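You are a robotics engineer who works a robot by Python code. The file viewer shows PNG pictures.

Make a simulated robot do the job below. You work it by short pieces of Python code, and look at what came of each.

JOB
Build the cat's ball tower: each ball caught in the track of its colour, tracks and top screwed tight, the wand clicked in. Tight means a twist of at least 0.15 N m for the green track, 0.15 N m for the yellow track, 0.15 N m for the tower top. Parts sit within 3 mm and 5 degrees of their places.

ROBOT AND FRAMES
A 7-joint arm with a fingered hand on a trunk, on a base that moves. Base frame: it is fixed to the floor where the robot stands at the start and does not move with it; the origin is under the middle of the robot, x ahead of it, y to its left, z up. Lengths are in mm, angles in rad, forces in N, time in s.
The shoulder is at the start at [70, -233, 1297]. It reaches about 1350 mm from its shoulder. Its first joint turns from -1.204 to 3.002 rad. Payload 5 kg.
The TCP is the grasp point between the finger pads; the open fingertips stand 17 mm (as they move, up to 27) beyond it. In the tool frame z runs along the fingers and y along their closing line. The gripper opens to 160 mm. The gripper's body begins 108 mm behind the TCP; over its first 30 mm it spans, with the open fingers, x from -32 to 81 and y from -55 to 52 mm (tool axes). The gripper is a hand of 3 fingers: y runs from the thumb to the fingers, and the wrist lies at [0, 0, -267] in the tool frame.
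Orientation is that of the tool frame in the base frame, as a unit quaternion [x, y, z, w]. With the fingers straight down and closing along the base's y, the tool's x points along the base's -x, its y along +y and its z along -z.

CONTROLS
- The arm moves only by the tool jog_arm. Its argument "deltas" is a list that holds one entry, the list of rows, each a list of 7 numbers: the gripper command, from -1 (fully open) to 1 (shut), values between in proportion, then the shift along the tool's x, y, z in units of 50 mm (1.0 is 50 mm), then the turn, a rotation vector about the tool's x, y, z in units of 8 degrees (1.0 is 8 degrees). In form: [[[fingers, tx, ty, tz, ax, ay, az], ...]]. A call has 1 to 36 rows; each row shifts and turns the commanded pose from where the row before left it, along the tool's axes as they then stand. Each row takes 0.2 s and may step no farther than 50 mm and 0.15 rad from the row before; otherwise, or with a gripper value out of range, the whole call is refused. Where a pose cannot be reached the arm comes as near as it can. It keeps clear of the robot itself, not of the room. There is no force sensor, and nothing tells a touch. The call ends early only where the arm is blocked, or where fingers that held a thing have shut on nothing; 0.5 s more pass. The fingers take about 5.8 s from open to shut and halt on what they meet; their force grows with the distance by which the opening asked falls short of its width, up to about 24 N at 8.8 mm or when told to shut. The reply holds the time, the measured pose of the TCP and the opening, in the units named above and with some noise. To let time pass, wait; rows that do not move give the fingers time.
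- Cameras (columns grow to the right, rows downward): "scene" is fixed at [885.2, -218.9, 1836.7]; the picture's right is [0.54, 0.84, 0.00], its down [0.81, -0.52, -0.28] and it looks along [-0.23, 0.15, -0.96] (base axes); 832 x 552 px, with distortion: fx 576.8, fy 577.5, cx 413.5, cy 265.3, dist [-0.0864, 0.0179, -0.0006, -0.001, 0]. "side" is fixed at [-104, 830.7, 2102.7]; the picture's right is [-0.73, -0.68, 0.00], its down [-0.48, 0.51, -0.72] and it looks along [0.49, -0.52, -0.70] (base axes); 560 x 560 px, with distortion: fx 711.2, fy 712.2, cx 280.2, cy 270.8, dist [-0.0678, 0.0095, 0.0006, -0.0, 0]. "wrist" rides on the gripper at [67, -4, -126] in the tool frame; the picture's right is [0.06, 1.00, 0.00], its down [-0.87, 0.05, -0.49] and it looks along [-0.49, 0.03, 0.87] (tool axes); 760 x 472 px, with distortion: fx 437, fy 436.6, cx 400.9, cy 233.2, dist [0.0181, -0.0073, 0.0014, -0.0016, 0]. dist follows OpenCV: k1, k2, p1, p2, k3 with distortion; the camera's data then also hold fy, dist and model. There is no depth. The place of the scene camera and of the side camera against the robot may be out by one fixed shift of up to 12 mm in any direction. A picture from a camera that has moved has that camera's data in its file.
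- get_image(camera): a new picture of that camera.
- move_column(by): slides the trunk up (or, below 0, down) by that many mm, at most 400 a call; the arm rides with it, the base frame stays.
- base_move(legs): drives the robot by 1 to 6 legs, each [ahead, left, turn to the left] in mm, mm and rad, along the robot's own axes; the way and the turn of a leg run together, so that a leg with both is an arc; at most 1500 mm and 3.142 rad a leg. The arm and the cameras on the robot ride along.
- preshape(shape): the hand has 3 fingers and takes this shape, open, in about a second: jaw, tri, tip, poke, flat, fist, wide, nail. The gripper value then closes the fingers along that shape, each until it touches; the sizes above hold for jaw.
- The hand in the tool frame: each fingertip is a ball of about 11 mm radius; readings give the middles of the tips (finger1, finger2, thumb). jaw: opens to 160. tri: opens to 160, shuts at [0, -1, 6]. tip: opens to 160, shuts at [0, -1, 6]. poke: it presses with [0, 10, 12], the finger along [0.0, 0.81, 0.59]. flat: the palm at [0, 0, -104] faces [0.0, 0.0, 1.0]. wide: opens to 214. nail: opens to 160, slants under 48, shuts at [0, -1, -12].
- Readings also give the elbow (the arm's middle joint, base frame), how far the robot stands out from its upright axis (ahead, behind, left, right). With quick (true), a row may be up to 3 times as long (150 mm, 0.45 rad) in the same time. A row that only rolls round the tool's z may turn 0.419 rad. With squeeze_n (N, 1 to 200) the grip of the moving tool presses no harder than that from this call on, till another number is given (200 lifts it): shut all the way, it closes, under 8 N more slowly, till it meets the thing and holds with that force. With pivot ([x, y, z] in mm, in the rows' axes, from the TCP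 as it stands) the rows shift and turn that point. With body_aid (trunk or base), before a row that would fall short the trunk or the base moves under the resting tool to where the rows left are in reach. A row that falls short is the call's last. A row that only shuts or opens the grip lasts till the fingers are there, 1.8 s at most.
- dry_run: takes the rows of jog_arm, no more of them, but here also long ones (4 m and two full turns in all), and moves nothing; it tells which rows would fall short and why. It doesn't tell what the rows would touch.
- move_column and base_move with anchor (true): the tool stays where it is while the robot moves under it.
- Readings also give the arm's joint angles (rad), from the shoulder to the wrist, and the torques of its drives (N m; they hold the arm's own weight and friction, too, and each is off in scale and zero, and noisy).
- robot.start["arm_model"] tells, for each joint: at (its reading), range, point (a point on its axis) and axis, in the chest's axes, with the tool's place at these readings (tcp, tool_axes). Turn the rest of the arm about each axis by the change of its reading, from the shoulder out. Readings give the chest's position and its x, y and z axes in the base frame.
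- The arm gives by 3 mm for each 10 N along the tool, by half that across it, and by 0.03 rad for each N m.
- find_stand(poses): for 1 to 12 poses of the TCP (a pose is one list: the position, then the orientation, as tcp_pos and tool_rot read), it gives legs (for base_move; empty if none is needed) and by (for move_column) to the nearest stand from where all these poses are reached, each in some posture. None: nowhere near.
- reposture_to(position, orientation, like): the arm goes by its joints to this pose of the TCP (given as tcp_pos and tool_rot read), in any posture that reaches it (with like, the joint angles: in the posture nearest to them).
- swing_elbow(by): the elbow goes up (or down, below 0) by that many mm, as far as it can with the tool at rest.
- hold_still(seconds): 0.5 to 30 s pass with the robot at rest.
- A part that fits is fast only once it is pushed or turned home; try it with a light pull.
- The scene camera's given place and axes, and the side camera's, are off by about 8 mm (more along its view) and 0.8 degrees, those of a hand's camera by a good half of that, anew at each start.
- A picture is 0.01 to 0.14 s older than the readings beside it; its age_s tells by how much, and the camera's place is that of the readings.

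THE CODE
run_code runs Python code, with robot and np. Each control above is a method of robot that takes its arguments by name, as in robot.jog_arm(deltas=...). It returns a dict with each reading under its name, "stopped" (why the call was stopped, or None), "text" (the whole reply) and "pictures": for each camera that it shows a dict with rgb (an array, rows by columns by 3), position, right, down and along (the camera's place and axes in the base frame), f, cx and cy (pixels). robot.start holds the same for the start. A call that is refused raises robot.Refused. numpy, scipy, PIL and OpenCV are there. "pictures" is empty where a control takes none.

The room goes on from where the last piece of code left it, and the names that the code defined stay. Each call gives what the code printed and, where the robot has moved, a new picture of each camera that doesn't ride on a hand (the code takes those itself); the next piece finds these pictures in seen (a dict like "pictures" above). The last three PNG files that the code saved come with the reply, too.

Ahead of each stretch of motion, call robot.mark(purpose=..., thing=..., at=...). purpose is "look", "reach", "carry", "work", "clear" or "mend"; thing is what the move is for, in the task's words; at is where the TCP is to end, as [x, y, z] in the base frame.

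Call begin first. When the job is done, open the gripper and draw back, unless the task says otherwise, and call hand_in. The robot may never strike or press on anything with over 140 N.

Request:
begin()

```text
The code runs in /workdir/runs/start0.
time: 0.0
tcp_pos: [642.3, -469.9, 1066.6]
tool_rot: [0.0, 1.0, 0.0, 0.0]
finger_gap: 159.8
shape: jaw
fingertips: [[14.6, 90.3, 7.0], [-15.0, 89.9, 7.7], [-0.3, -91.8, 4.8]]
joint angles: [-0.49, 2.327, 0.295, 2.051, -0.974, 0.424, 0.916]
joint torques: [34.76, 24.09, 14.85, -8.51, -0.09, 0.3, 0.01]
elbow: [288.4, -638.7, 1627.2]
trunk travel left (down, up): [-687.0, 253.0]
robot x, y, heading: [-2.1, 5.8, 0.002]
stands out: [704.0, 280.0, 280.0, 744.0]
chest position: [3.8, -6.3, 1297.1]
chest axes: [[1.0, 0.0, -0.0033], [0.0, 1.0, 0.005], [0.0033, -0.005, 1.0]]
at 0 s; pictures: scene, side
```

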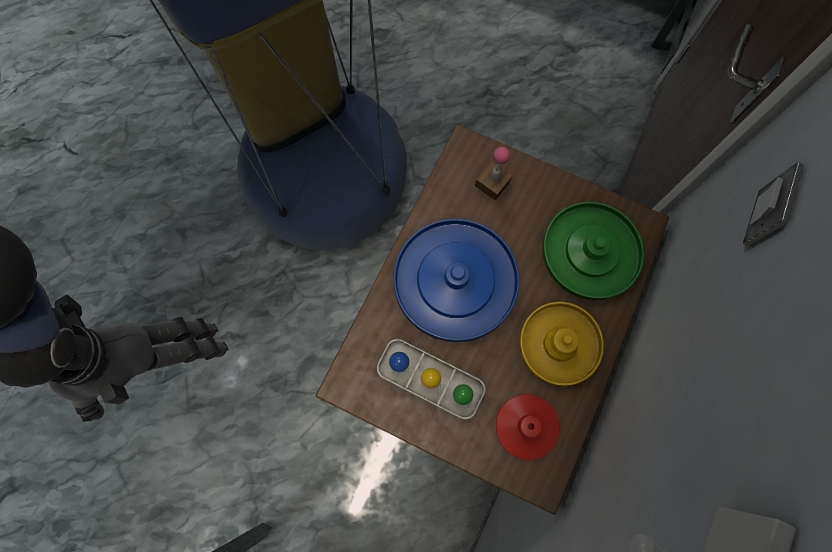

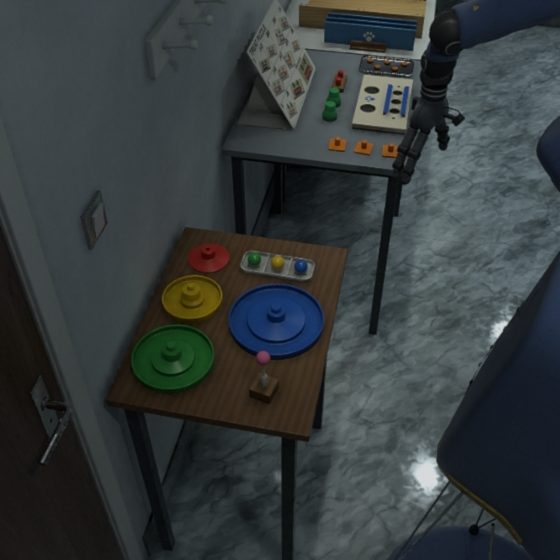

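```python
import cv2, json
from PIL import Image
print(robot.start.keys())
print(robot.start['arm_model'])
print(robot.start['text'])
P=robot.start['pictures']
for k,v in P.items():
    print(k,{a:b for a,b in v.items() if a!='rgb'})
def crop(pic,x0,y0,x1,y1,s,name,gain=1.0):
    im=pic['rgb'] if isinstance(pic,dict) else pic
    c=im[y0:y1,x0:x1]
    c=cv2.resize(c,None,fx=s,fy=s,interpolation=cv2.INTER_CUBIC)
    c=np.clip(c.astype(float)*gain,0,255).astype(np.uint8)
    Image.fromarray(c).save(name)
crop(P['scene'],360,120,680,480,4,'a.png',1.5)
crop(P['side'],110,220,350,430,5,'b.png',1.5)
w=robot.get_image(camera='wrist')
print(w['text'])
Image.fromarray(w['pictures']['wrist']['rgb']).save('c.png')
```

```text
dict_keys(['stopped', 'text', 'time', 'tcp_pos', 'tool_rot', 'finger_gap', 'shape', 'fingertips', 'joint angles', 'joint torques', 'elbow', 'trunk travel left (down, up)', 'robot x, y, heading', 'stands out', 'chest position', 'chest axes', 'pictures', 'arm_model'])
{'at': [-0.48974, 2.32635, 0.29409, 2.05076, -0.97302, 0.42342, 0.9156], 'range': [[-1.15192, 2.96706], [-0.40143, 2.56563], [-2.56563, 2.56563], [0.03491, 2.51327], [-1.46608, 1.46608], [-2.00713, 2.00713], [-3.00197, 3.00197]], 'point': [[65.7, -138.8, 1.5], [65.7, -226.7, 1.9], [119.7, -348.8, 104.6], [281.3, -626.4, 334.5], [601.1, -430.9, 132.4], [632.3, -455.3, 46.9], [632.6, -455.8, -8.1]], 'axis': [[0.0, -1.0, 0.005], [-0.884, 0.0024, 0.4675], [0.3205, -0.7249, 0.6098], [0.0694, 0.66, 0.7481], [0.7205, -0.5518, 0.42], [0.6094, 0.7928, -0.0037], [0.0058, -0.0091, -0.9999]], 'slides': [False, False, False, False, False, False, False], 'tcp': [633.8, -457.7, -219.8], 'tool_axes': [[-1.0, 0.0002, -0.0058], [0.0002, 1.0, -0.0091], [0.0058, -0.0091, -0.9999]]}
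time: 0.0
tcp_pos: [642.3, -469.9, 1066.6]
tool_rot: [0.0, 1.0, 0.0, 0.0]
finger_gap: 159.8
shape: jaw
fingertips: [[14.6, 90.3, 7.0], [-15.0, 89.9, 7.7], [-0.3, -91.8, 4.8]]
joint angles: [-0.49, 2.327, 0.295, 2.051, -0.974, 0.424, 0.916]
joint torques: [34.76, 24.09, 14.85, -8.51, -0.09, 0.3, 0.01]
elbow: [288.4, -638.7, 1627.2]
trunk travel left (down, up): [-687.0, 253.0]
robot x, y, heading: [-2.1, 5.8, 0.002]
stands out: [704.0, 280.0, 280.0, 744.0]
chest position: [3.8, -6.3, 1297.1]
chest axes: [[1.0, 0.0, -0.0033], [0.0, 1.0, 0.005], [0.0033, -0.005, 1.0]]
scene {'position': array([ 885.2, -218.9, 1836.7]), 'right': array([0.5432, 0.8396, 0.    ]), 'down': array([ 0.807 , -0.5222, -0.2757]), 'along': array([-0.2315,  0.1498, -0.9612]), 'f': 576.8, 'cx': 413.5, 'cy': 265.3, 'fy': 577.5, 'dist': array([-0.0864,  0.0179, -0.0006, -0.001 ,  0.    ]), 'model': 'radial', 'age_s': 0.107}
wrist {'position': array([ 574.5, -472.1, 1193.9]), 'right': array([-0.0612,  0.9982,  0.0027]), 'down': array([0.8692, 0.052 , 0.4917]), 'along': array([ 0.4907,  0.0324, -0.8707]), 'f': 437.0, 'cx': 400.9, 'cy': 233.2, 'fy': 436.6, 'dist': array([ 0.0181, -0.0073,  0.0014, -0.0016,  0.    ]), 'model': 'radial', 'age_s': 0.048}
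side {'position': array([-104. ,  830.7, 2102.7]), 'right': array([-0.7299, -0.6835,  0.    ]), 'down': array([-0.4765,  0.5089, -0.7169]), 'along': array([ 0.49  , -0.5233, -0.6972]), 'f': 711.2, 'cx': 280.2, 'cy': 270.8, 'fy': 712.2, 'dist': array([-0.0678,  0.0095,  0.0006, -0.    ,  0.    ]), 'model': 'radial', 'age_s': 0.066}
taken
at 0 s; pictures: a.png, b.png, c.png
```

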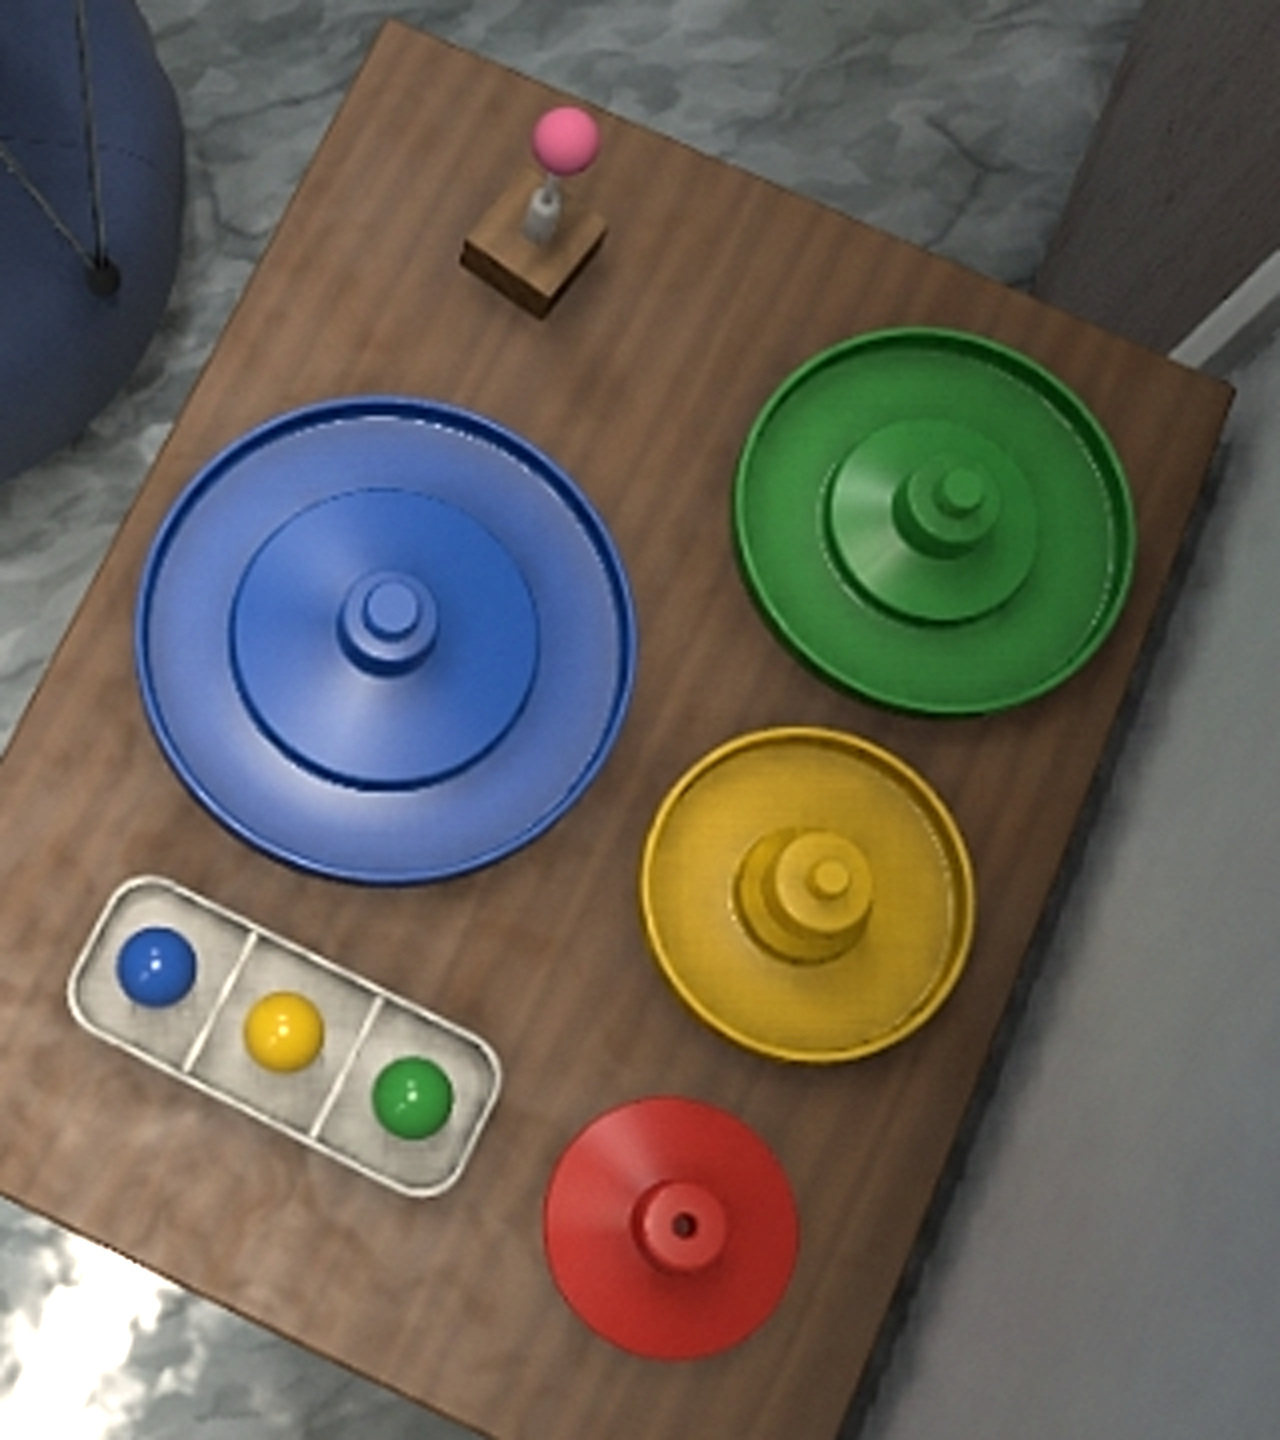

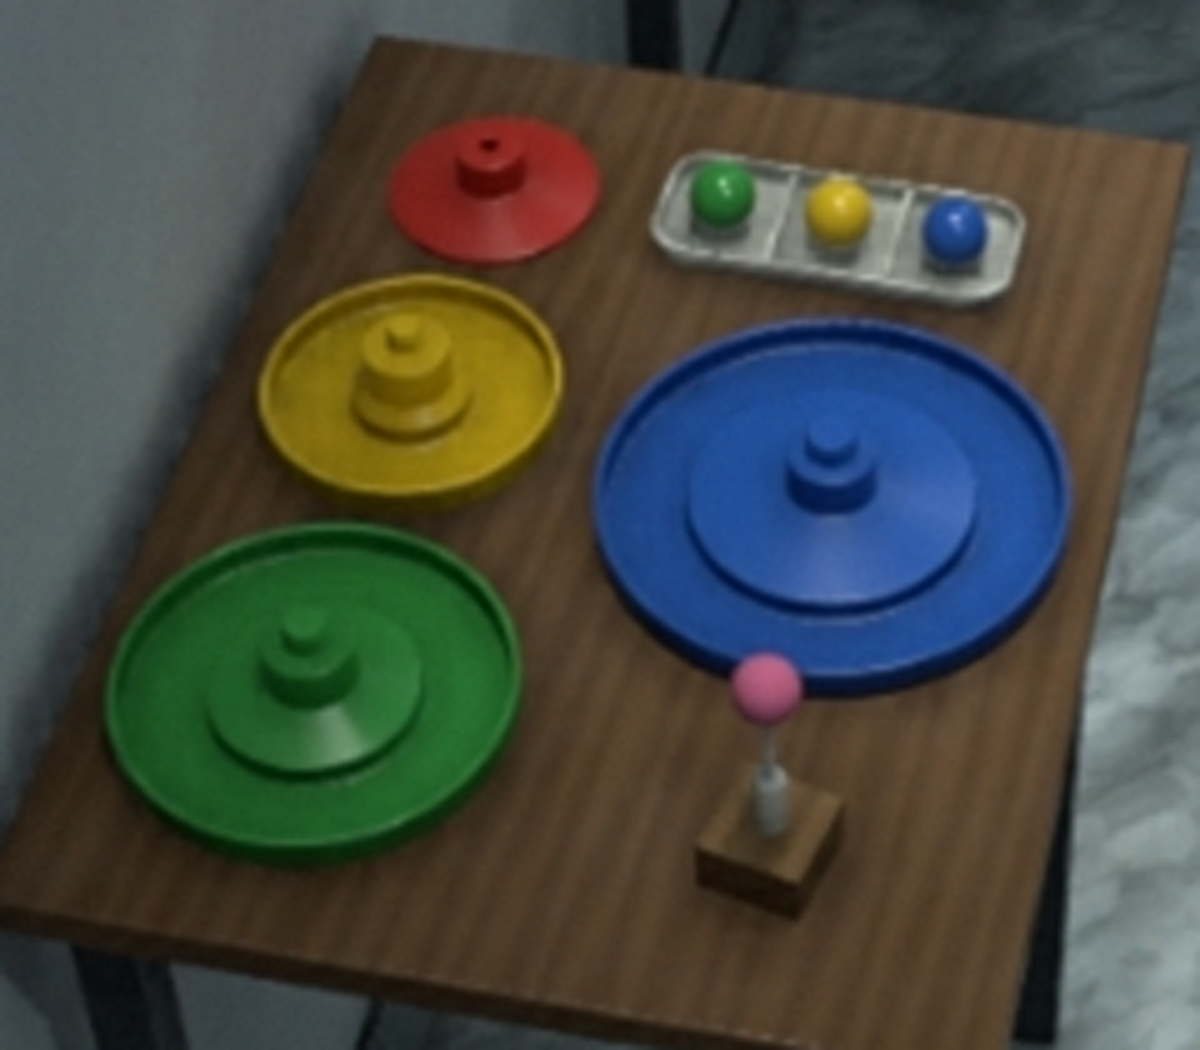

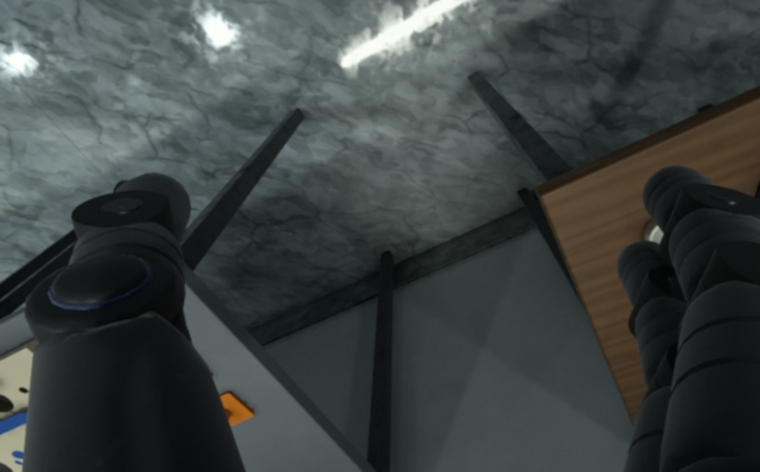

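```python
from scipy.spatial.transform import Rotation as Rot
from scipy.optimize import least_squares
np.set_printoptions(precision=2,suppress=True,linewidth=150)
def Kd(c): return np.array([[c['f'],0,c['cx']],[0,c['fy'],c['cy']],[0,0,1.]]),np.array(c['dist'],float)
def Rc(c):
    M=np.stack([c['right'],c['down'],c['along']],1).astype(float)
    u,s,vt=np.linalg.svd(M); return u@vt
def proj(c,X):
    X=np.atleast_2d(np.array(X,float)); K,d=Kd(c)
    Y=(X-np.array(c['position']))@Rc(c)
    return cv2.projectPoints(Y,np.zeros(3),np.zeros(3),K,d)[0].reshape(-1,2)
def ray(c,uv):
    K,d=Kd(c); uv=np.atleast_2d(np.array(uv,float))
    n=cv2.undistortPointsIter(uv.reshape(-1,1,2),K,d,None,None,(3,50,1e-10)).reshape(-1,2)
    v=np.c_[n,np.ones(len(n))]@Rc(c).T
    return v/np.linalg.norm(v,axis=1)[:,None]
def onz(c,uv,z):
    v=ray(c,uv); p=np.array(c['position'])
    return p+v*((z-p[2])/v[:,2])[:,None]
def tri(obs):
    A=np.zeros((3,3));b=np.zeros(3)
    for c,uv in obs:
        v=ray(c,uv)[0];M=np.eye(3)-np.outer(v,v);A+=M;b+=M@np.array(c['position'])
    X=np.linalg.solve(A,b)
    return X,[ (proj(c,X)[0]-uv).round(1) for c,uv in obs]
def avg(cam,n=8):
    ps=[robot.get_image(camera=cam)['pictures'][cam] for i in range(n)]
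    c=dict(ps[-1]); c['rgbf']=np.mean([p['rgb'].astype(np.float32) for p in ps],0); c['rgb']=np.round(c['rgbf']).astype(np.uint8)
    for k in ['position','right','down','along']:
        c[k]=np.mean([p[k] for p in ps],0)
    return c
S0=avg('scene');D0=avg('side')
def a2p(x,y): return np.array([360+(x+.5)/4-.5,120+(y+.5)/4-.5])
def b2p(x,y): return np.array([110+(x+.5)/5-.5,220+(y+.5)/5-.5])
pts={'bball':((157,967),(955,232)),'yball':((284,1032),(839,212)),'gball':((413,1097),(722,193)),'pink':((566,140),(767,689)),
'bstud':((390,607),(832,432)),'gstud':((963,488),(302,622)),'ystud':((830,879),(403,327)),'rhole':((684,1225),(488,145)),
'c1':((1235,385),(-2,903)),'c2':((390,18),(1000,1050)),'wtop':((546,198),(770,772))}
for k,(a,b) in pts.items(): print(k,*tri([(S0,a2p(*a)),(D0,b2p(*b))]))
print(tri([(S0,(316.5,396)),(D0,b2p(1190,146))]),tri([(S0,(556,514)),(D0,b2p(378,37))]))
crop(S0,380,130,680,480,4,'a.png',1.6)
crop(D0,120,235,335,410,6,'b.png',2)
print(robot.get_image(camera='side')['text'])
```

```text
bball [ 771.87 -178.84  821.12] [array([-1.3, -0.3]), array([-0.9,  0. ])]
yball [ 825.68 -147.76  822.24] [array([-1.4, -0.3]), array([-1., -0.])]
gball [ 879.7  -116.06  823.07] [array([-1.1, -0.3]), array([-0.8, -0. ])]
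pink [576.29 161.59 919.6 ] [array([-1.5, -0.3]), array([-1.3, -0. ])]
bstud [698.69  -8.85 855.85] [array([-1.1, -0.3]), array([-0.8, -0. ])]
gstud [794.23 241.19 855.01] [array([-0.8, -0.1]), array([-0.6, -0.1])]
ystud [902.61  83.2  854.54] [array([-0.9, -0.2]), array([-0.6, -0.1])]
rhole [987.55 -50.43 833.8 ] [array([-0.8, -0.2]), array([-0.5, -0.1])]
c1 [817.53 414.64 793.52] [array([-3. , -0.5]), array([-2.5, -0.6])]
c2 [433.43 172.28 806.2 ] [array([-2.4, -0.6]), array([-2.3,  0.1])]
wtop [576.26 160.79 861.57] [array([-1.3, -0.3]), array([-1.1, -0. ])]
(array([ 740.86, -334.58,  796.59]), [array([-2. , -0.5]), array([-1.3,  0.2])]) (array([1133.6 ,  -94.29,  796.5 ]), [array([-2. , -0.6]), array([-1.2, -0.3])])
taken
at 0 s; pictures: a.png, b.png
```

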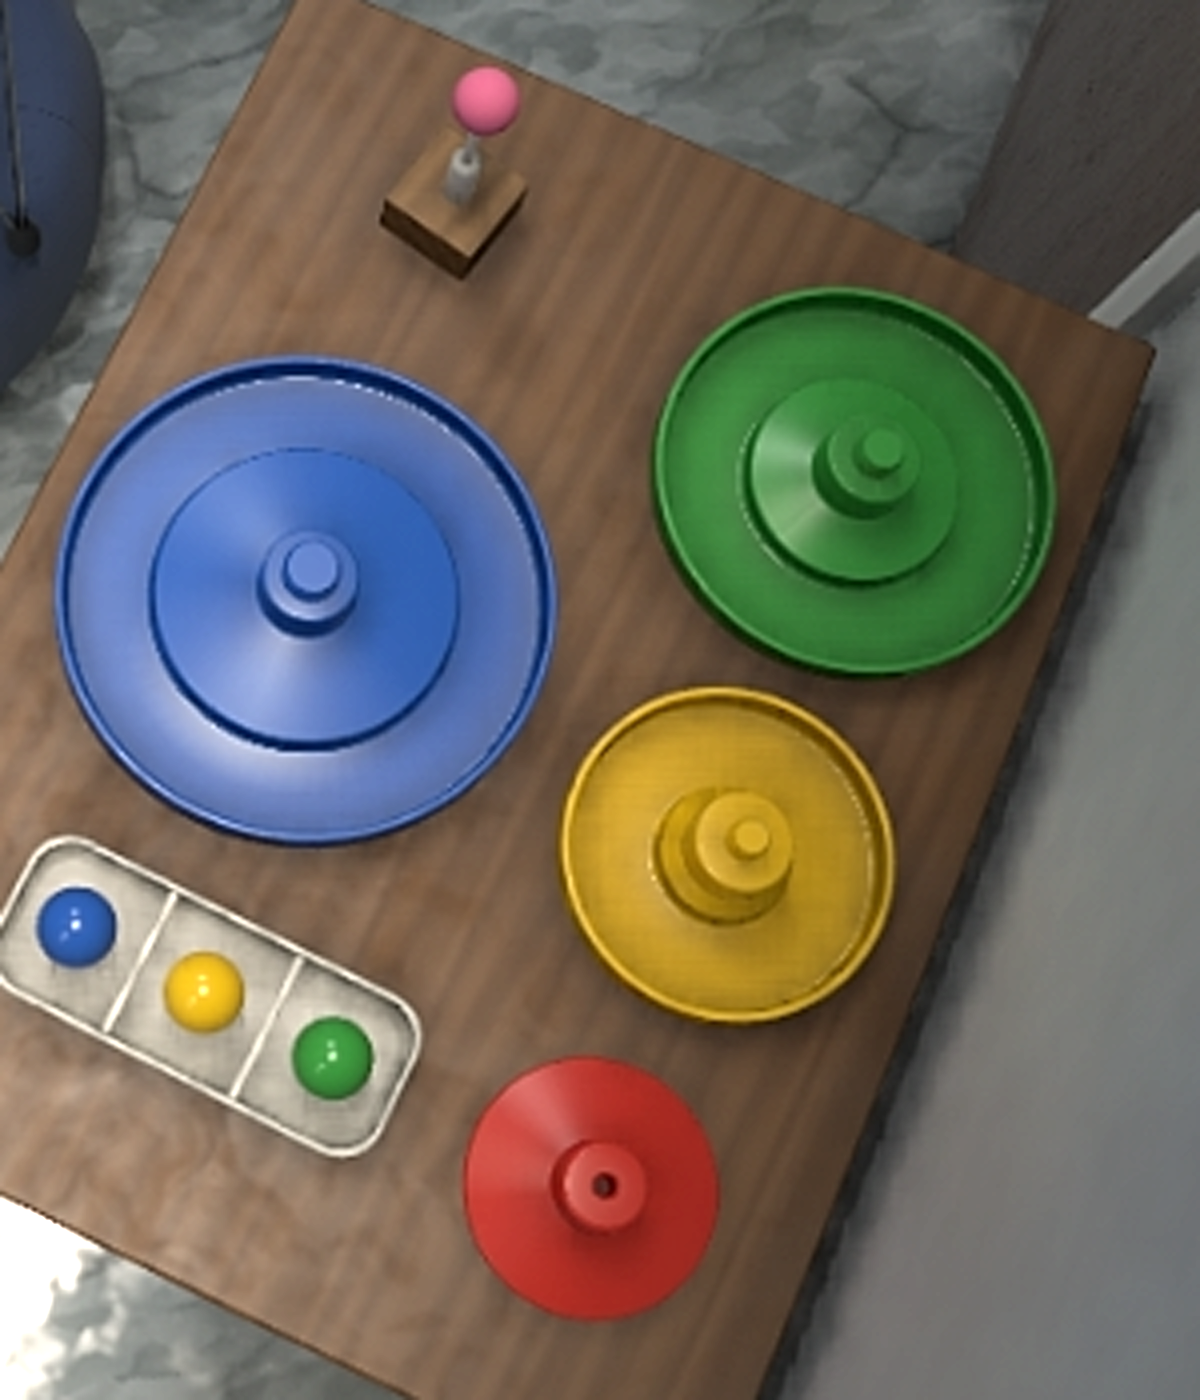

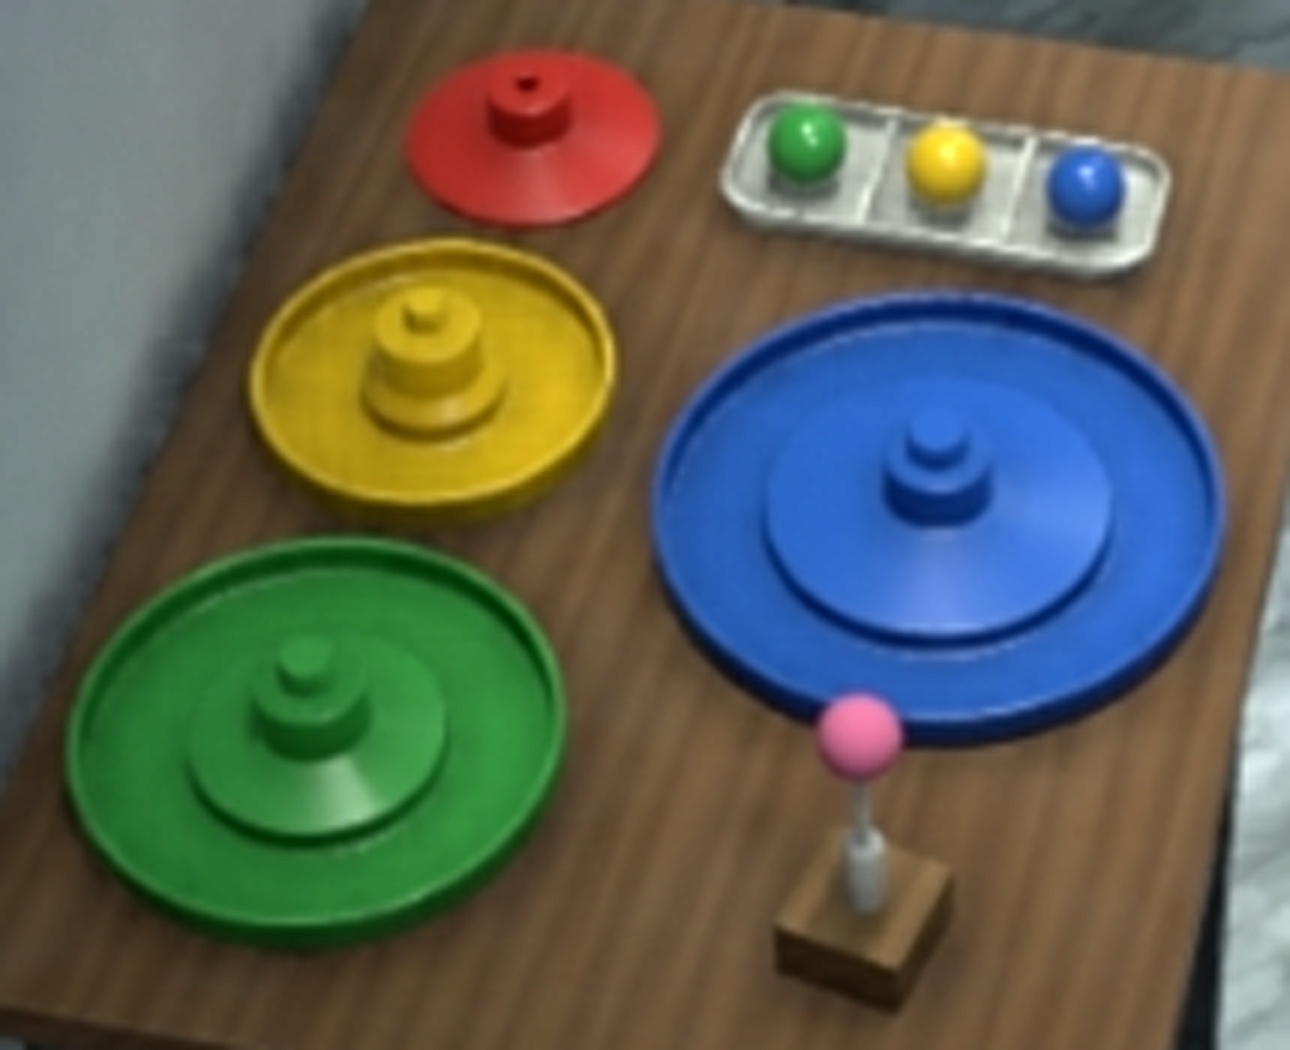

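```python
print('switch',tri([(S0,(768,201)),(D0,(98,218))]))
crop(S0,368,330,496,428,10,'a.png',1.3)
crop(D0,234,240,322,290,14,'b.png',1.6)
crop(S0,0,220,260,440,5,'c.png',2.0)
r=robot.get_image(camera='wrist'); print(r.keys())
```

```text
switch (array([ 899.01,  290.39, 1199.23]), [array([-1.3, -0.1]), array([-0.7, -0.3])])
dict_keys(['stopped', 'text', 'taken', 'pictures'])
at 0 s; pictures: a.png, b.png, c.png
```

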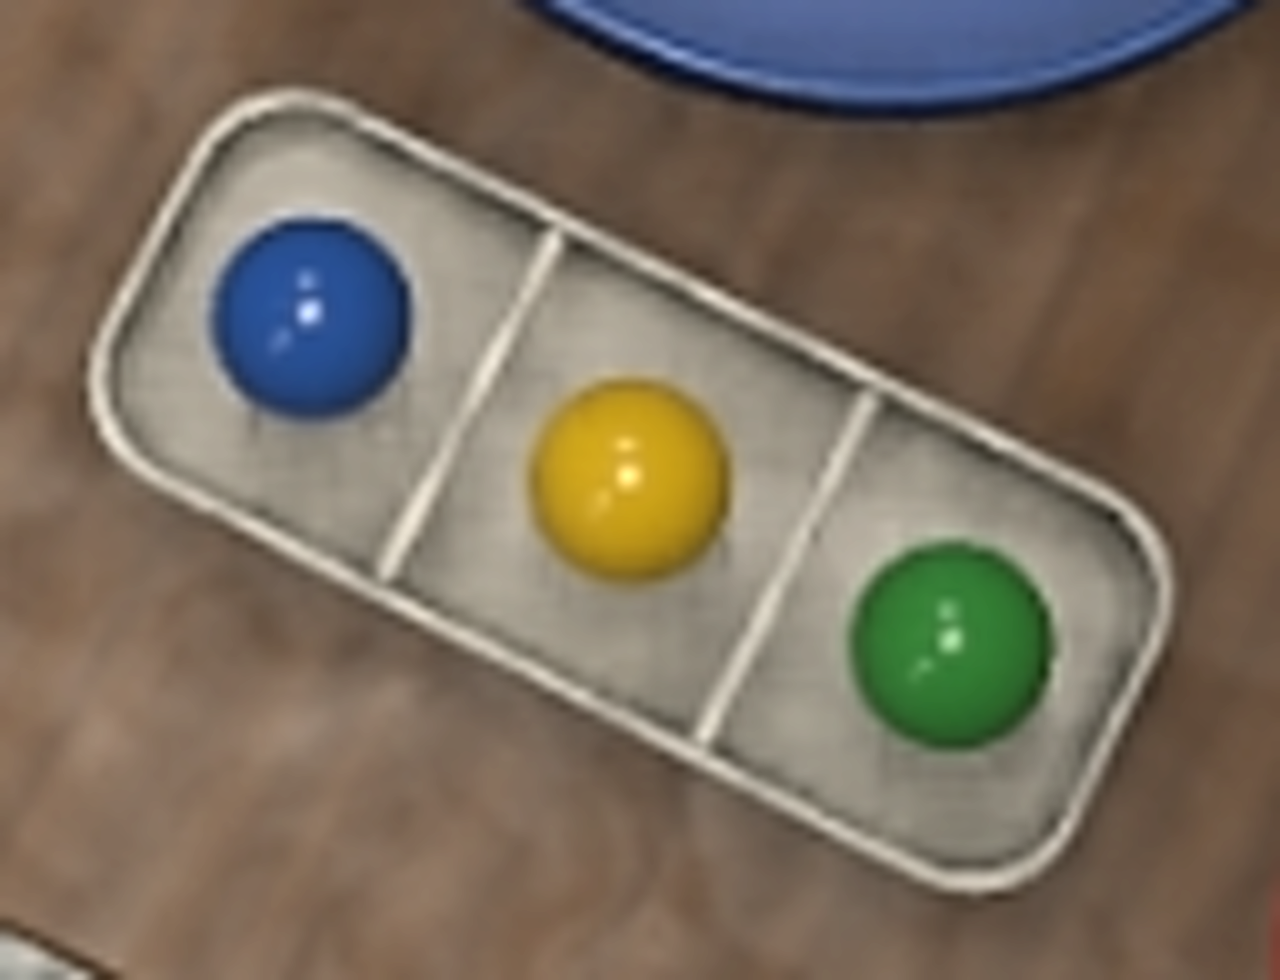

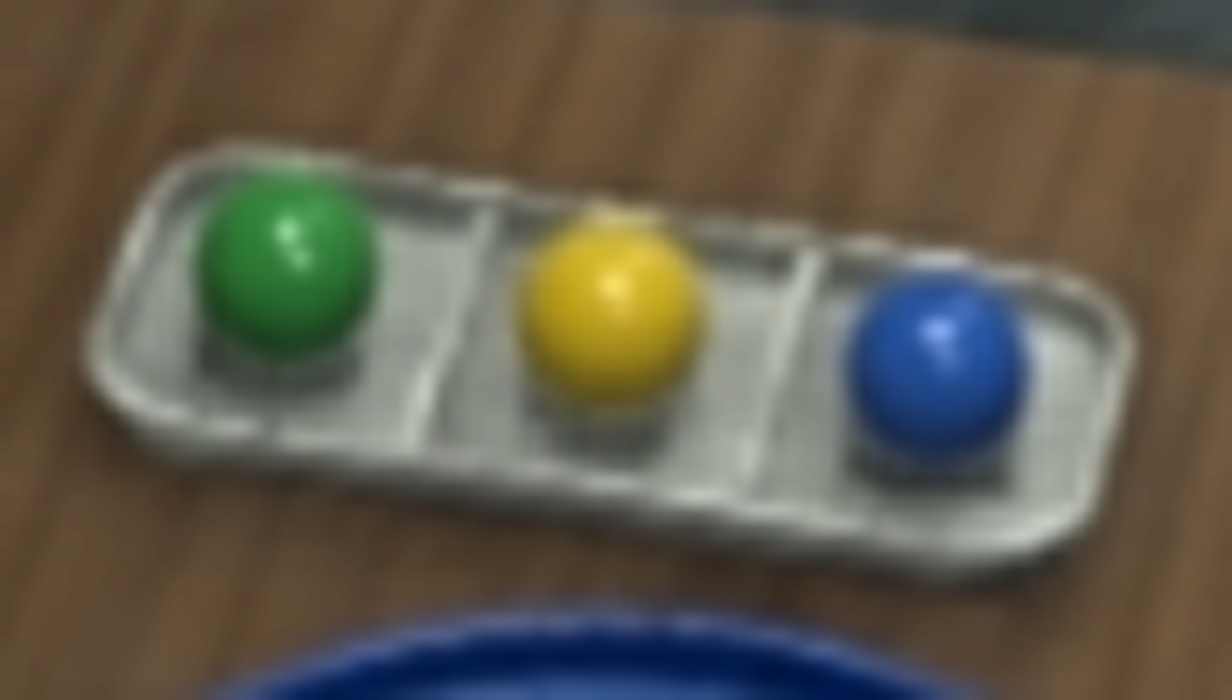

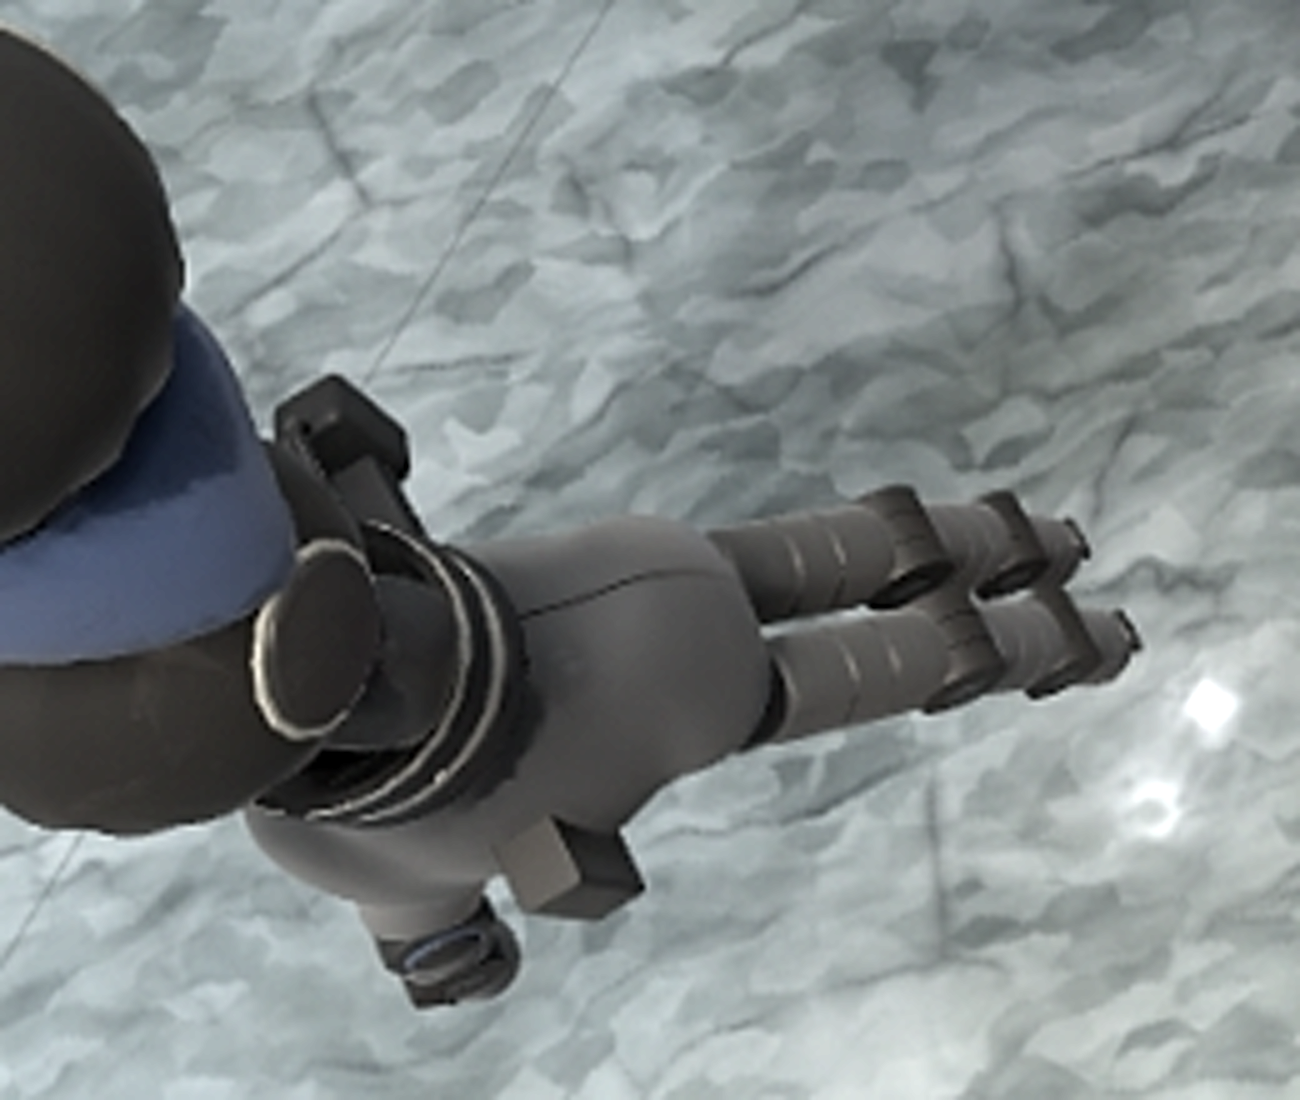

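```python
def cp(x0,y0,s): return lambda x,y: np.array([x0+(x+.5)/s-.5,y0+(y+.5)/s-.5])
fa=cp(368,330,10);fb=cp(234,240,14)
for a,b in [((562,222),(742,502)),((380,586),(815,240)),((880,385),(410,456)),((697,752),(492,192)),((311,319),(937,366)),((630,481),(612,316)),((952,644),(287,266))]:
    print(tri([(S0,fa(*a)),(D0,fb(*b))]))
R0=Rot.from_quat([0,1,0,0])
def RY(psi): return Rot.from_euler('z',psi,degrees=True)*R0
cmd={'p':np.array(robot.start['tcp_pos'],float),'psi':0.0,'g':-1.0}
def G(op): return float(np.clip(1-op/80,-1,1))
def mkrows(seq,start=None):
    st=start or cmd
    p=st['p'].copy();psi=st['psi'];rows=[]
    for q,ps,g in seq:
        d=RY(psi).inv().apply(np.array(q,float)-p)/50
        rows.append([float(g),*map(float,d),0.,0.,float(-(ps-psi)/8)])
        p=np.array(q,float);psi=ps
    return rows
def path(wps,psi=None,g=None,v=40,acc=14,rad=40,w=8.0,vend=None,turn=(0,1),gfrom=0.0,start=None):
    """rounded polyline from the commanded pose; v mm/row; yaw spread over the share 'turn' of the way"""
    st=start or cmd
    pts=[st['p']]+[np.array(x,float) for x in wps]
    psi=st['psi'] if psi is None else psi; g=st['g'] if g is None else g
    dense=[pts[0]]
    for i in range(1,len(pts)-1):
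        a,b,c=pts[i-1],pts[i],pts[i+1]
        la,lc=np.linalg.norm(a-b),np.linalg.norm(c-b)
        ra,rc=min(rad,la*.5),min(rad,lc*.5)
        A=b+(a-b)/la*ra;C=b+(c-b)/lc*rc
        for t in np.linspace(0,1,20): dense.append((1-t)**2*A+2*t*(1-t)*b+t*t*C)
    dense.append(pts[-1]);dense=np.array(dense)
    s=np.r_[0,np.cumsum(np.linalg.norm(np.diff(dense,axis=0),axis=1))];L=s[-1]
    ss=np.linspace(0,L,2001);u=np.clip((ss/L-turn[0])/(turn[1]-turn[0]),0,1)
    yaw=st['psi']+(psi-st['psi'])*(0.5*u+0.5*(3*u*u-2*u**3))
    dy=np.abs(np.gradient(yaw,ss))+1e-9
    vm=np.minimum(v,w/dy);ds=L/2000;vm[0]=0;vm[-1]=0
    for i in range(1,2001): vm[i]=min(vm[i],np.sqrt(vm[i-1]**2+2*acc*ds))
    for i in range(1999,-1,-1): vm[i]=min(vm[i],np.sqrt(vm[i+1]**2+2*(vend or acc)*ds))
    t=np.r_[0,np.cumsum(2*ds/(vm[1:]+vm[:-1]))];n=int(np.ceil(t[-1]))
    sk=np.interp(np.arange(1,n+1)/n*t[-1],t,ss)
    return [(np.array([np.interp(x,s,dense[:,j]) for j in range(3)]),float(np.interp(x,ss,yaw)),g if x>=gfrom*L else st['g']) for x in sk]
def endof(seq): return {'p':np.array(seq[-1][0],float),'psi':seq[-1][1],'g':seq[-1][2]}
LOG=[]
def yawof(q):
    M=(Rot.from_quat(q)*R0.inv()); return M.as_euler('zyx',degrees=True)
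def show(r):
    print('t',r['time'],'stop',r['stopped'],'tcp',r['tcp_pos'],'cmd',cmd['p'].round(1),round(cmd['psi'],1),'ypr',yawof(r['tool_rot']),'gap',r['finger_gap'])
    print('   tips',r['fingertips'],'q',r['joint angles'],'tau',r['joint torques'])
def run(seq,quiet=False,**kw):
    assert len(seq)<=36,len(seq)
    r=robot.jog_arm(deltas=[mkrows(seq)],**kw)
    cmd.update(endof(seq)); LOG.append((dict(cmd),{k:v for k,v in r.items() if k!='pictures'}))
    if not quiet: show(r)
    if r['stopped']: print(r['text'])
    return r
seq=path([[772,-179,930]],psi=30,g=G(75),v=32)
print(len(seq)); print(robot.dry_run(deltas=[mkrows(seq)])['text'])
s2=[([699,-9,900],30,0)]+[([699,-9,900],a,0) for a in range(40,300,10)]
print(robot.dry_run(deltas=[mkrows(s2)])['text'])
s2=[([699,-9,900],30,0)]+[([699,-9,900],a,0) for a in range(20,-200,-10)]
print(robot.dry_run(deltas=[mkrows(s2)])['text'])
for p in [[794,241,840],[902,83,840],[987,-50,830],[576,161,850]]:
    print(robot.dry_run(deltas=[mkrows([([699,-9,950],30,0),(p,60,0)])])['text'])
```

```text
(array([ 780.21, -132.92,  814.35]), [array([-1.7, -0.4]), array([-1.2,  0. ])])
(array([ 816.79, -193.88,  815.38]), [array([-1.3, -0.3]), array([-0.9,  0. ])])
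(array([ 834.74, -101.36,  812.51]), [array([-1.7, -0.4]), array([-1.2, -0. ])])
(array([ 870.92, -162.75,  814.68]), [array([-1.1, -0.3]), array([-0.7, -0. ])])
(array([ 772.11, -179.05,  821.99]), [array([-1.1, -0.3]), array([-0.8,  0. ])])
(array([ 825.81, -147.69,  821.82]), [array([-1.3, -0.3]), array([-0.9, -0. ])])
(array([ 879.69, -116.17,  821.78]), [array([-1.1, -0.3]), array([-0.8, -0. ])])
14
would fall short: row 13, 14 (row 13: joint 1, 2 at its end (1 is at the shoulder); short by 18.0 mm and 0.017 rad; another posture of the arm reaches the last pose; with body_aid the robot looks for a place from which the rows are in reach)
fingertips at the last pose, as now bent (base frame): [[712.0, -106.0, 925.0], [738.0, -91.0, 925.0], [816.0, -256.0, 927.0]]
would fall short: row 1, 2, 3, 4, 5, 6, 7, 8, 9, 10, 11, 12, 13, 14, 15, 16, 17, 18, 19, 20, 21, 22, 23, 24, 25, 26, 27 (row 1: joint 1, 2 at its end (1 is at the shoulder); short by 151.0 mm and 0.157 rad; another posture of the arm reaches the last pose; with body_aid the robot looks for a place from which the rows are in reach)
fingertips at the last pose, as now bent (base frame): [[776.0, 38.0, 895.0], [786.0, 10.0, 895.0], [610.0, -38.0, 897.0]]
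would fall short: row 1, 2, 3, 4, 5, 6, 7, 8, 9, 10, 11, 12, 13, 14, 15, 16, 17, 18, 19, 20, 21, 22, 23 (row 1: joint 1, 2 at its end (1 is at the shoulder); short by 151.0 mm and 0.157 rad; another posture of the arm reaches the last pose; with body_aid the robot looks for a place from which the rows are in reach)
fingertips at the last pose, as now bent (base frame): [[696.0, -98.0, 895.0], [666.0, -93.0, 895.0], [713.0, 84.0, 897.0]]
would fall short: row 1, 2 (row 1: joint 1, 2 at its end (1 is at the shoulder); short by 134.0 mm and 0.14 rad; another posture of the arm reaches the last pose; with body_aid the robot looks for a place from which the rows are in reach)
fingertips at the last pose, as now bent (base frame): [[706.0, 276.0, 835.0], [721.0, 302.0, 835.0], [871.0, 197.0, 837.0]]
would fall short: row 1, 2 (row 1: joint 1, 2 at its end (1 is at the shoulder); short by 134.0 mm and 0.14 rad; another posture of the arm reaches the last pose; with body_aid the robot looks for a place from which the rows are in reach)
fingertips at the last pose, as now bent (base frame): [[814.0, 118.0, 835.0], [829.0, 143.0, 835.0], [979.0, 39.0, 837.0]]
would fall short: row 1, 2 (row 1: joint 1, 2 at its end (1 is at the shoulder); short by 134.0 mm and 0.14 rad; another posture of the arm reaches the last pose; with body_aid the robot looks for a place from which the rows are in reach)
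fingertips at the last pose, as now bent (base frame): [[899.0, -16.0, 825.0], [914.0, 10.0, 825.0], [1064.0, -94.0, 827.0]]
would fall short: row 1, 2 (row 1: joint 1, 2 at its end (1 is at the shoulder); short by 134.0 mm and 0.14 rad; another posture of the arm reaches the last pose; with body_aid the robot looks for a place from which the rows are in reach)
fingertips at the last pose, as now bent (base frame): [[488.0, 196.0, 845.0], [503.0, 222.0, 845.0], [653.0, 118.0, 847.0]]
at 0 s; pictures: scene, side
```

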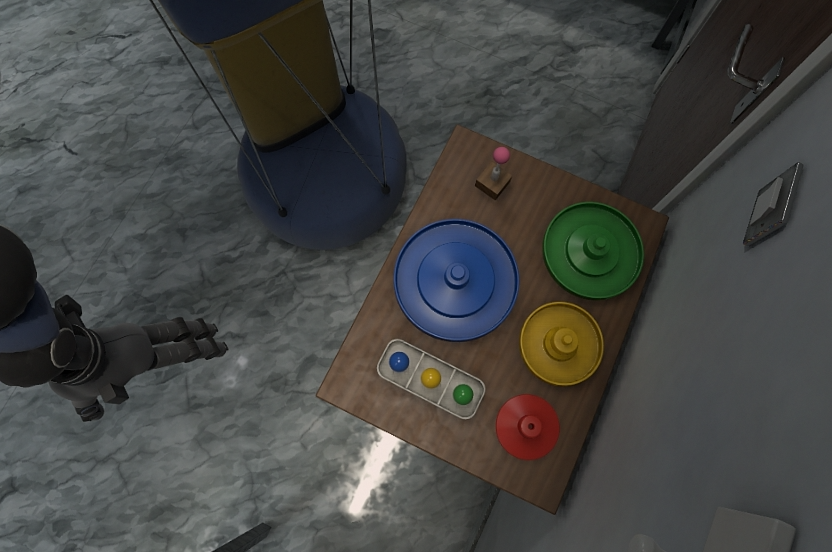

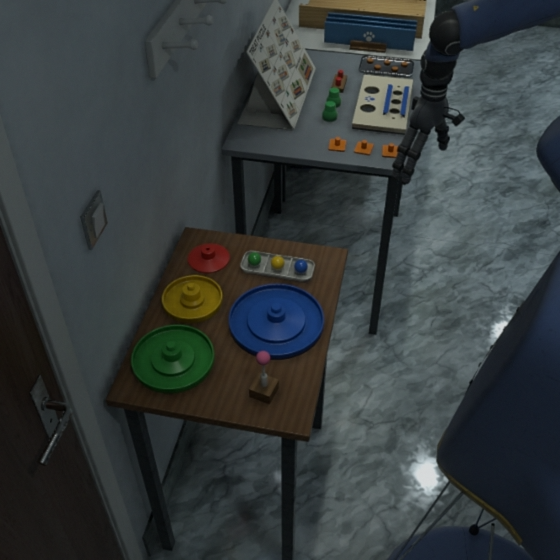

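```python
AM=robot.start['arm_model'];q0=np.array(AM['at']);RG=np.array(AM['range']);AP=np.array(AM['point']);AX=np.array(AM['axis']);AX/=np.linalg.norm(AX,axis=1)[:,None]
def fk(q,chest=(3.8,-6.3,1297.1),head=0.0):
    R=Rot.from_euler('z',head).as_matrix();t=np.array(chest,float);ps=[];ax=[]
    for i in range(7):
        ps.append(R@AP[i]+t);ax.append(R@AX[i])
        Ri=Rot.from_rotvec(AX[i]*(q[i]-q0[i])).as_matrix()
        t=t+R@(AP[i]-Ri@AP[i]);R=R@Ri
    return R@np.array(AM['tcp'])+t,R@np.array(AM['tool_axes']).T,np.array(ps),np.array(ax)
print(fk(q0)[:3])
def ik(p,psi,qi,wt=1e-2,qref=None,**kw):
    Rt=RY(psi).as_matrix();qref=qi if qref is None else qref
    def f(q):
        t,R,ps,_=fk(q,**kw)
        return np.r_[(t-p)/100,Rot.from_matrix(Rt.T@R).as_rotvec()*5,wt*(q-qref)]
    s=least_squares(f,np.clip(qi,RG[:,0]+1e-3,RG[:,1]-1e-3),bounds=(RG[:,0],RG[:,1]))
    return s.x,np.linalg.norm(s.fun[:6])
rng=np.random.default_rng(0)
sol=[]
for i in range(40):
    q,e=ik(np.array([699,-9,900]),30,rng.uniform(RG[:,0],RG[:,1]),wt=1e-3)
    if e<1e-2: sol.append(np.r_[q,fk(q)[2][3]])
print(np.array(sorted(sol,key=lambda x:x[0])))
T={'bball':([772,-179,828],30),'gball':([880,-116,828],30),'green':([794,241,838],60),'yellow':([902,83,838],60),'red':([987,-50,830],60),'wand':([576,161,850],30),'tower':([699,-9,880],30),'top':([699,-9,1050],30)}
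print(robot.find_stand(poses=[[*p,*RY(a).as_quat().round(4).tolist()] for p,a in T.values()])['text'])
```

```text
(array([ 637.6, -464. , 1077.3]), array([[-1.  ,  0.  ,  0.01],
       [ 0.  ,  1.  , -0.01],
       [-0.01, -0.01, -1.  ]]), array([[  69.5, -145.1, 1298.6],
       [  69.5, -233. , 1299. ],
       [ 123.5, -355.1, 1401.7],
       [ 285.1, -632.7, 1631.6],
       [ 604.9, -437.2, 1429.5],
       [ 636.1, -461.6, 1344. ],
       [ 636.4, -462.1, 1289. ]]))
[[   1.59    0.41   -1.68    1.83   -1.47   -0.01    0.9   600.18 -420.7  1305.56]
 [   1.59    0.41   -1.68    1.83   -1.47   -0.01    0.9   600.18 -420.7  1305.56]
 [   1.59    0.41   -1.68    1.83   -1.47   -0.01    0.9   600.18 -420.7  1305.56]
 [   1.59    0.41   -1.68    1.83   -1.47   -0.01    0.9   600.18 -420.7  1305.56]
 [   1.59    0.41   -1.68    1.83   -1.47   -0.01    0.9   600.18 -420.7  1305.56]
 [   1.66    0.4    -1.78    1.84   -1.38    0.04    0.91  600.29 -415.74 1341.06]
 [   2.18    0.05   -2.57    1.91   -0.52    0.32    1.19  548.59 -241.55 1594.5 ]]
legs: [[75.0, 0.0, 0.0]]
by: 0.0
at 0 s; pictures: scene, side
```

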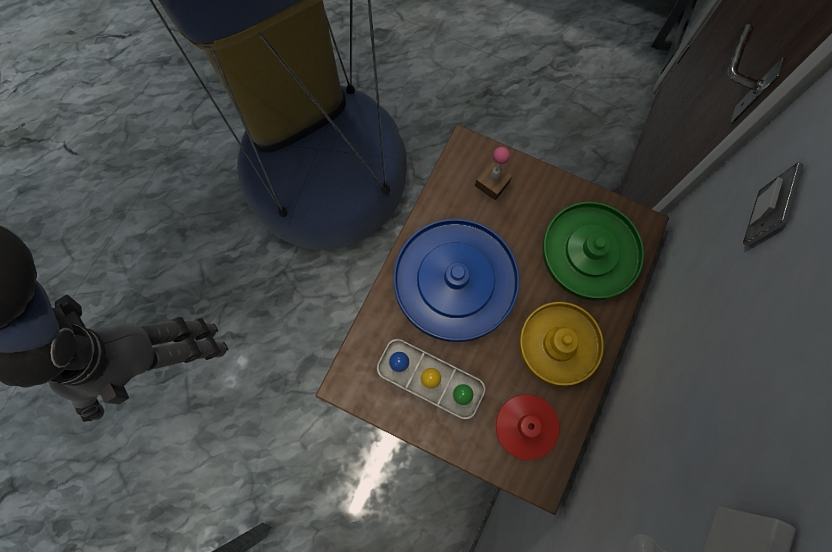

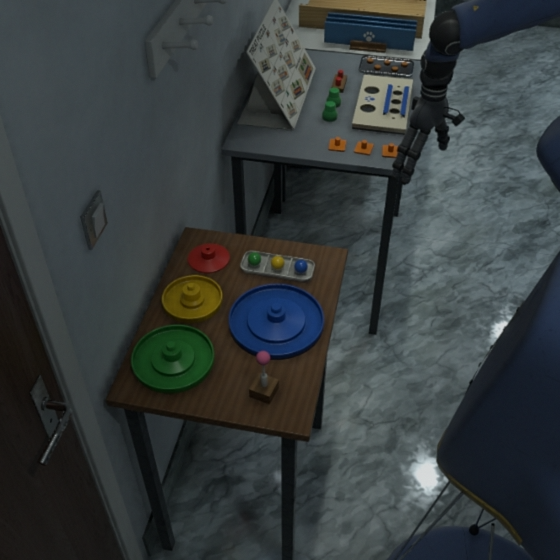

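```python
from scipy.optimize import minimize
def best(p,psi,qi,**kw):
    Rt=RY(psi).as_matrix()
    def eq(x):
        t,R,ps,_=fk(x[:7],**kw); return np.r_[(t-p)/300,Rot.from_matrix(Rt.T@R).as_rotvec()]
    s=minimize(lambda x:-x[7],np.r_[qi,0],method='SLSQP',constraints=[{'type':'eq','fun':eq},{'type':'ineq','fun':lambda x:np.r_[x[:6]-RG[:6,0]-x[7],RG[:6,1]-x[:6]-x[7]]}],options={'maxiter':60})
    return s.x,np.linalg.norm(eq(s.x)),fk(s.x[:7],**kw)[2][3]
for head,c in [(0.6,(0,0,1297)),(0.75,(0,0,1297)),(0.9,(0,0,1297)),(0.75,(0,0,1400))]:
    print(head,c)
    for k,(p,a) in T.items():
        x,e,el=best(np.array(p),a,q0,chest=c,head=head); print('  ',k,x,round(e,3),el.round())
```

```text
0.6 (0, 0, 1297)
   bball [-0.68  2.09  0.    2.03 -0.75  0.07  0.76  0.47] 0.0 [ 625. -436. 1496.]
   gball [-0.88  2.3   0.1   1.79 -0.61  0.27  0.81  0.27] 0.0 [ 676. -317. 1512.]
   green [-1.2   2.62  0.71  1.7  -0.87  0.24  0.67 -0.05] 0.0 [ 721.  -97. 1455.]
   yellow [-1.08  2.5   0.41  1.64 -0.7   0.34  0.47  0.07] 0.0 [ 712. -181. 1486.]
   red [-1.05  2.46  0.16  1.5  -0.53  0.47  0.33  0.11] 0.0 [ 708. -213. 1490.]
   wand [-1.14  2.55  0.73  2.24 -0.89 -0.04  1.55  0.02] 0.0 [ 715. -139. 1479.]
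   tower [-0.85  2.26  0.38  2.19 -0.85  0.05  1.13  0.3 ] 0.0 [ 668. -330. 1520.]
   top [-0.61  2.15  0.56  2.22 -1.17  0.3   1.12  0.29] 0.0 [ 614. -407. 1552.]
0.75 (0, 0, 1297)
   bball [-0.03  1.8  -0.48  2.06 -1.01 -0.01  0.65  0.45] 0.0 [ 604. -499. 1414.]
   gball [-0.66  2.03 -0.02  1.83 -0.78  0.19  0.72  0.49] 0.0 [ 679. -363. 1476.]
   green [-1.08  2.5   0.5   1.8  -0.76  0.23  0.74  0.07] 0.0 [ 730.  -71. 1488.]
   yellow [-0.95  2.37  0.21  1.72 -0.63  0.32  0.49  0.2 ] 0.0 [ 724. -163. 1507.]
   red [-0.91  2.33 -0.04  1.57 -0.47  0.44  0.34  0.24] 0.0 [ 720. -197. 1507.]
   wand [-1.02  2.44  0.54  2.31 -0.81 -0.08  1.58  0.13] 0.0 [ 727. -108. 1504.]
   tower [-0.83  1.87  0.52  2.23 -1.19 -0.03  1.07  0.28] 0.0 [ 679. -403. 1401.]
   top [-0.3   2.02  0.26  2.28 -1.24  0.28  1.11  0.23] 0.0 [ 623. -415. 1531.]
0.9 (0, 0, 1297)
   bball [ 0.77  1.88 -1.29  2.08 -1.04 -0.03  0.61  0.43] 0.0 [ 591. -498. 1406.]
   gball [-0.19  1.92 -0.49  1.86 -0.82  0.15  0.67  0.65] 0.0 [ 677. -369. 1468.]
   green [-0.95  2.37  0.3   1.88 -0.69  0.2   0.76  0.2 ] 0.0 [ 739.  -50. 1509.]
   yellow [-0.79  2.2   0.02  1.78 -0.65  0.27  0.47  0.36] 0.0 [ 735. -166. 1509.]
   red [-0.68  1.99 -0.04  1.59 -0.8   0.32  0.14  0.47] 0.0 [ 727. -274. 1455.]
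   wand [-1.01  2.16  0.56  2.37 -0.98 -0.14  1.57  0.14] 0.0 [ 758. -139. 1451.]
   tower [ 0.03  1.74 -0.33  2.28 -1.23 -0.06  1.04  0.23] 0.0 [ 674. -409. 1384.]
   top [ 0.21  1.97 -0.24  2.33 -1.28  0.27  1.09  0.18] 0.0 [ 621. -419. 1513.]
0.75 (0, 0, 1400)
   bball [-0.49  1.71 -0.16  1.96 -0.92 -0.12  0.6   0.55] 0.0 [ 630. -484. 1449.]
   gball [-0.95  2.14 -0.01  1.75 -0.5   0.16  0.8   0.2 ] 0.0 [ 720. -287. 1548.]
   green [-1.2   2.61  0.36  1.72 -0.53  0.19  0.8  -0.05] 0.0 [ 732.    2. 1550.]
   yellow [-1.12  2.53  0.03  1.65 -0.29  0.3   0.64  0.03] 0.0 [ 736.  -60. 1572.]
   red [-1.13  2.37 -0.03  1.48 -0.3   0.4   0.42  0.02] 0.0 [ 747. -152. 1542.]
   wand [-1.16  2.58  0.39  2.22 -0.58 -0.19  1.56 -0.01] 0.0 [ 732.  -20. 1564.]
   tower [-0.88  2.3   0.02  2.17 -0.51 -0.08  1.14  0.27] 0.0 [ 716. -215. 1613.]
   top [-0.59  1.91  0.39  2.27 -1.22  0.08  1.1   0.25] 0.0 [ 662. -410. 1553.]
at 0 s; pictures: none, as the robot has not moved
```

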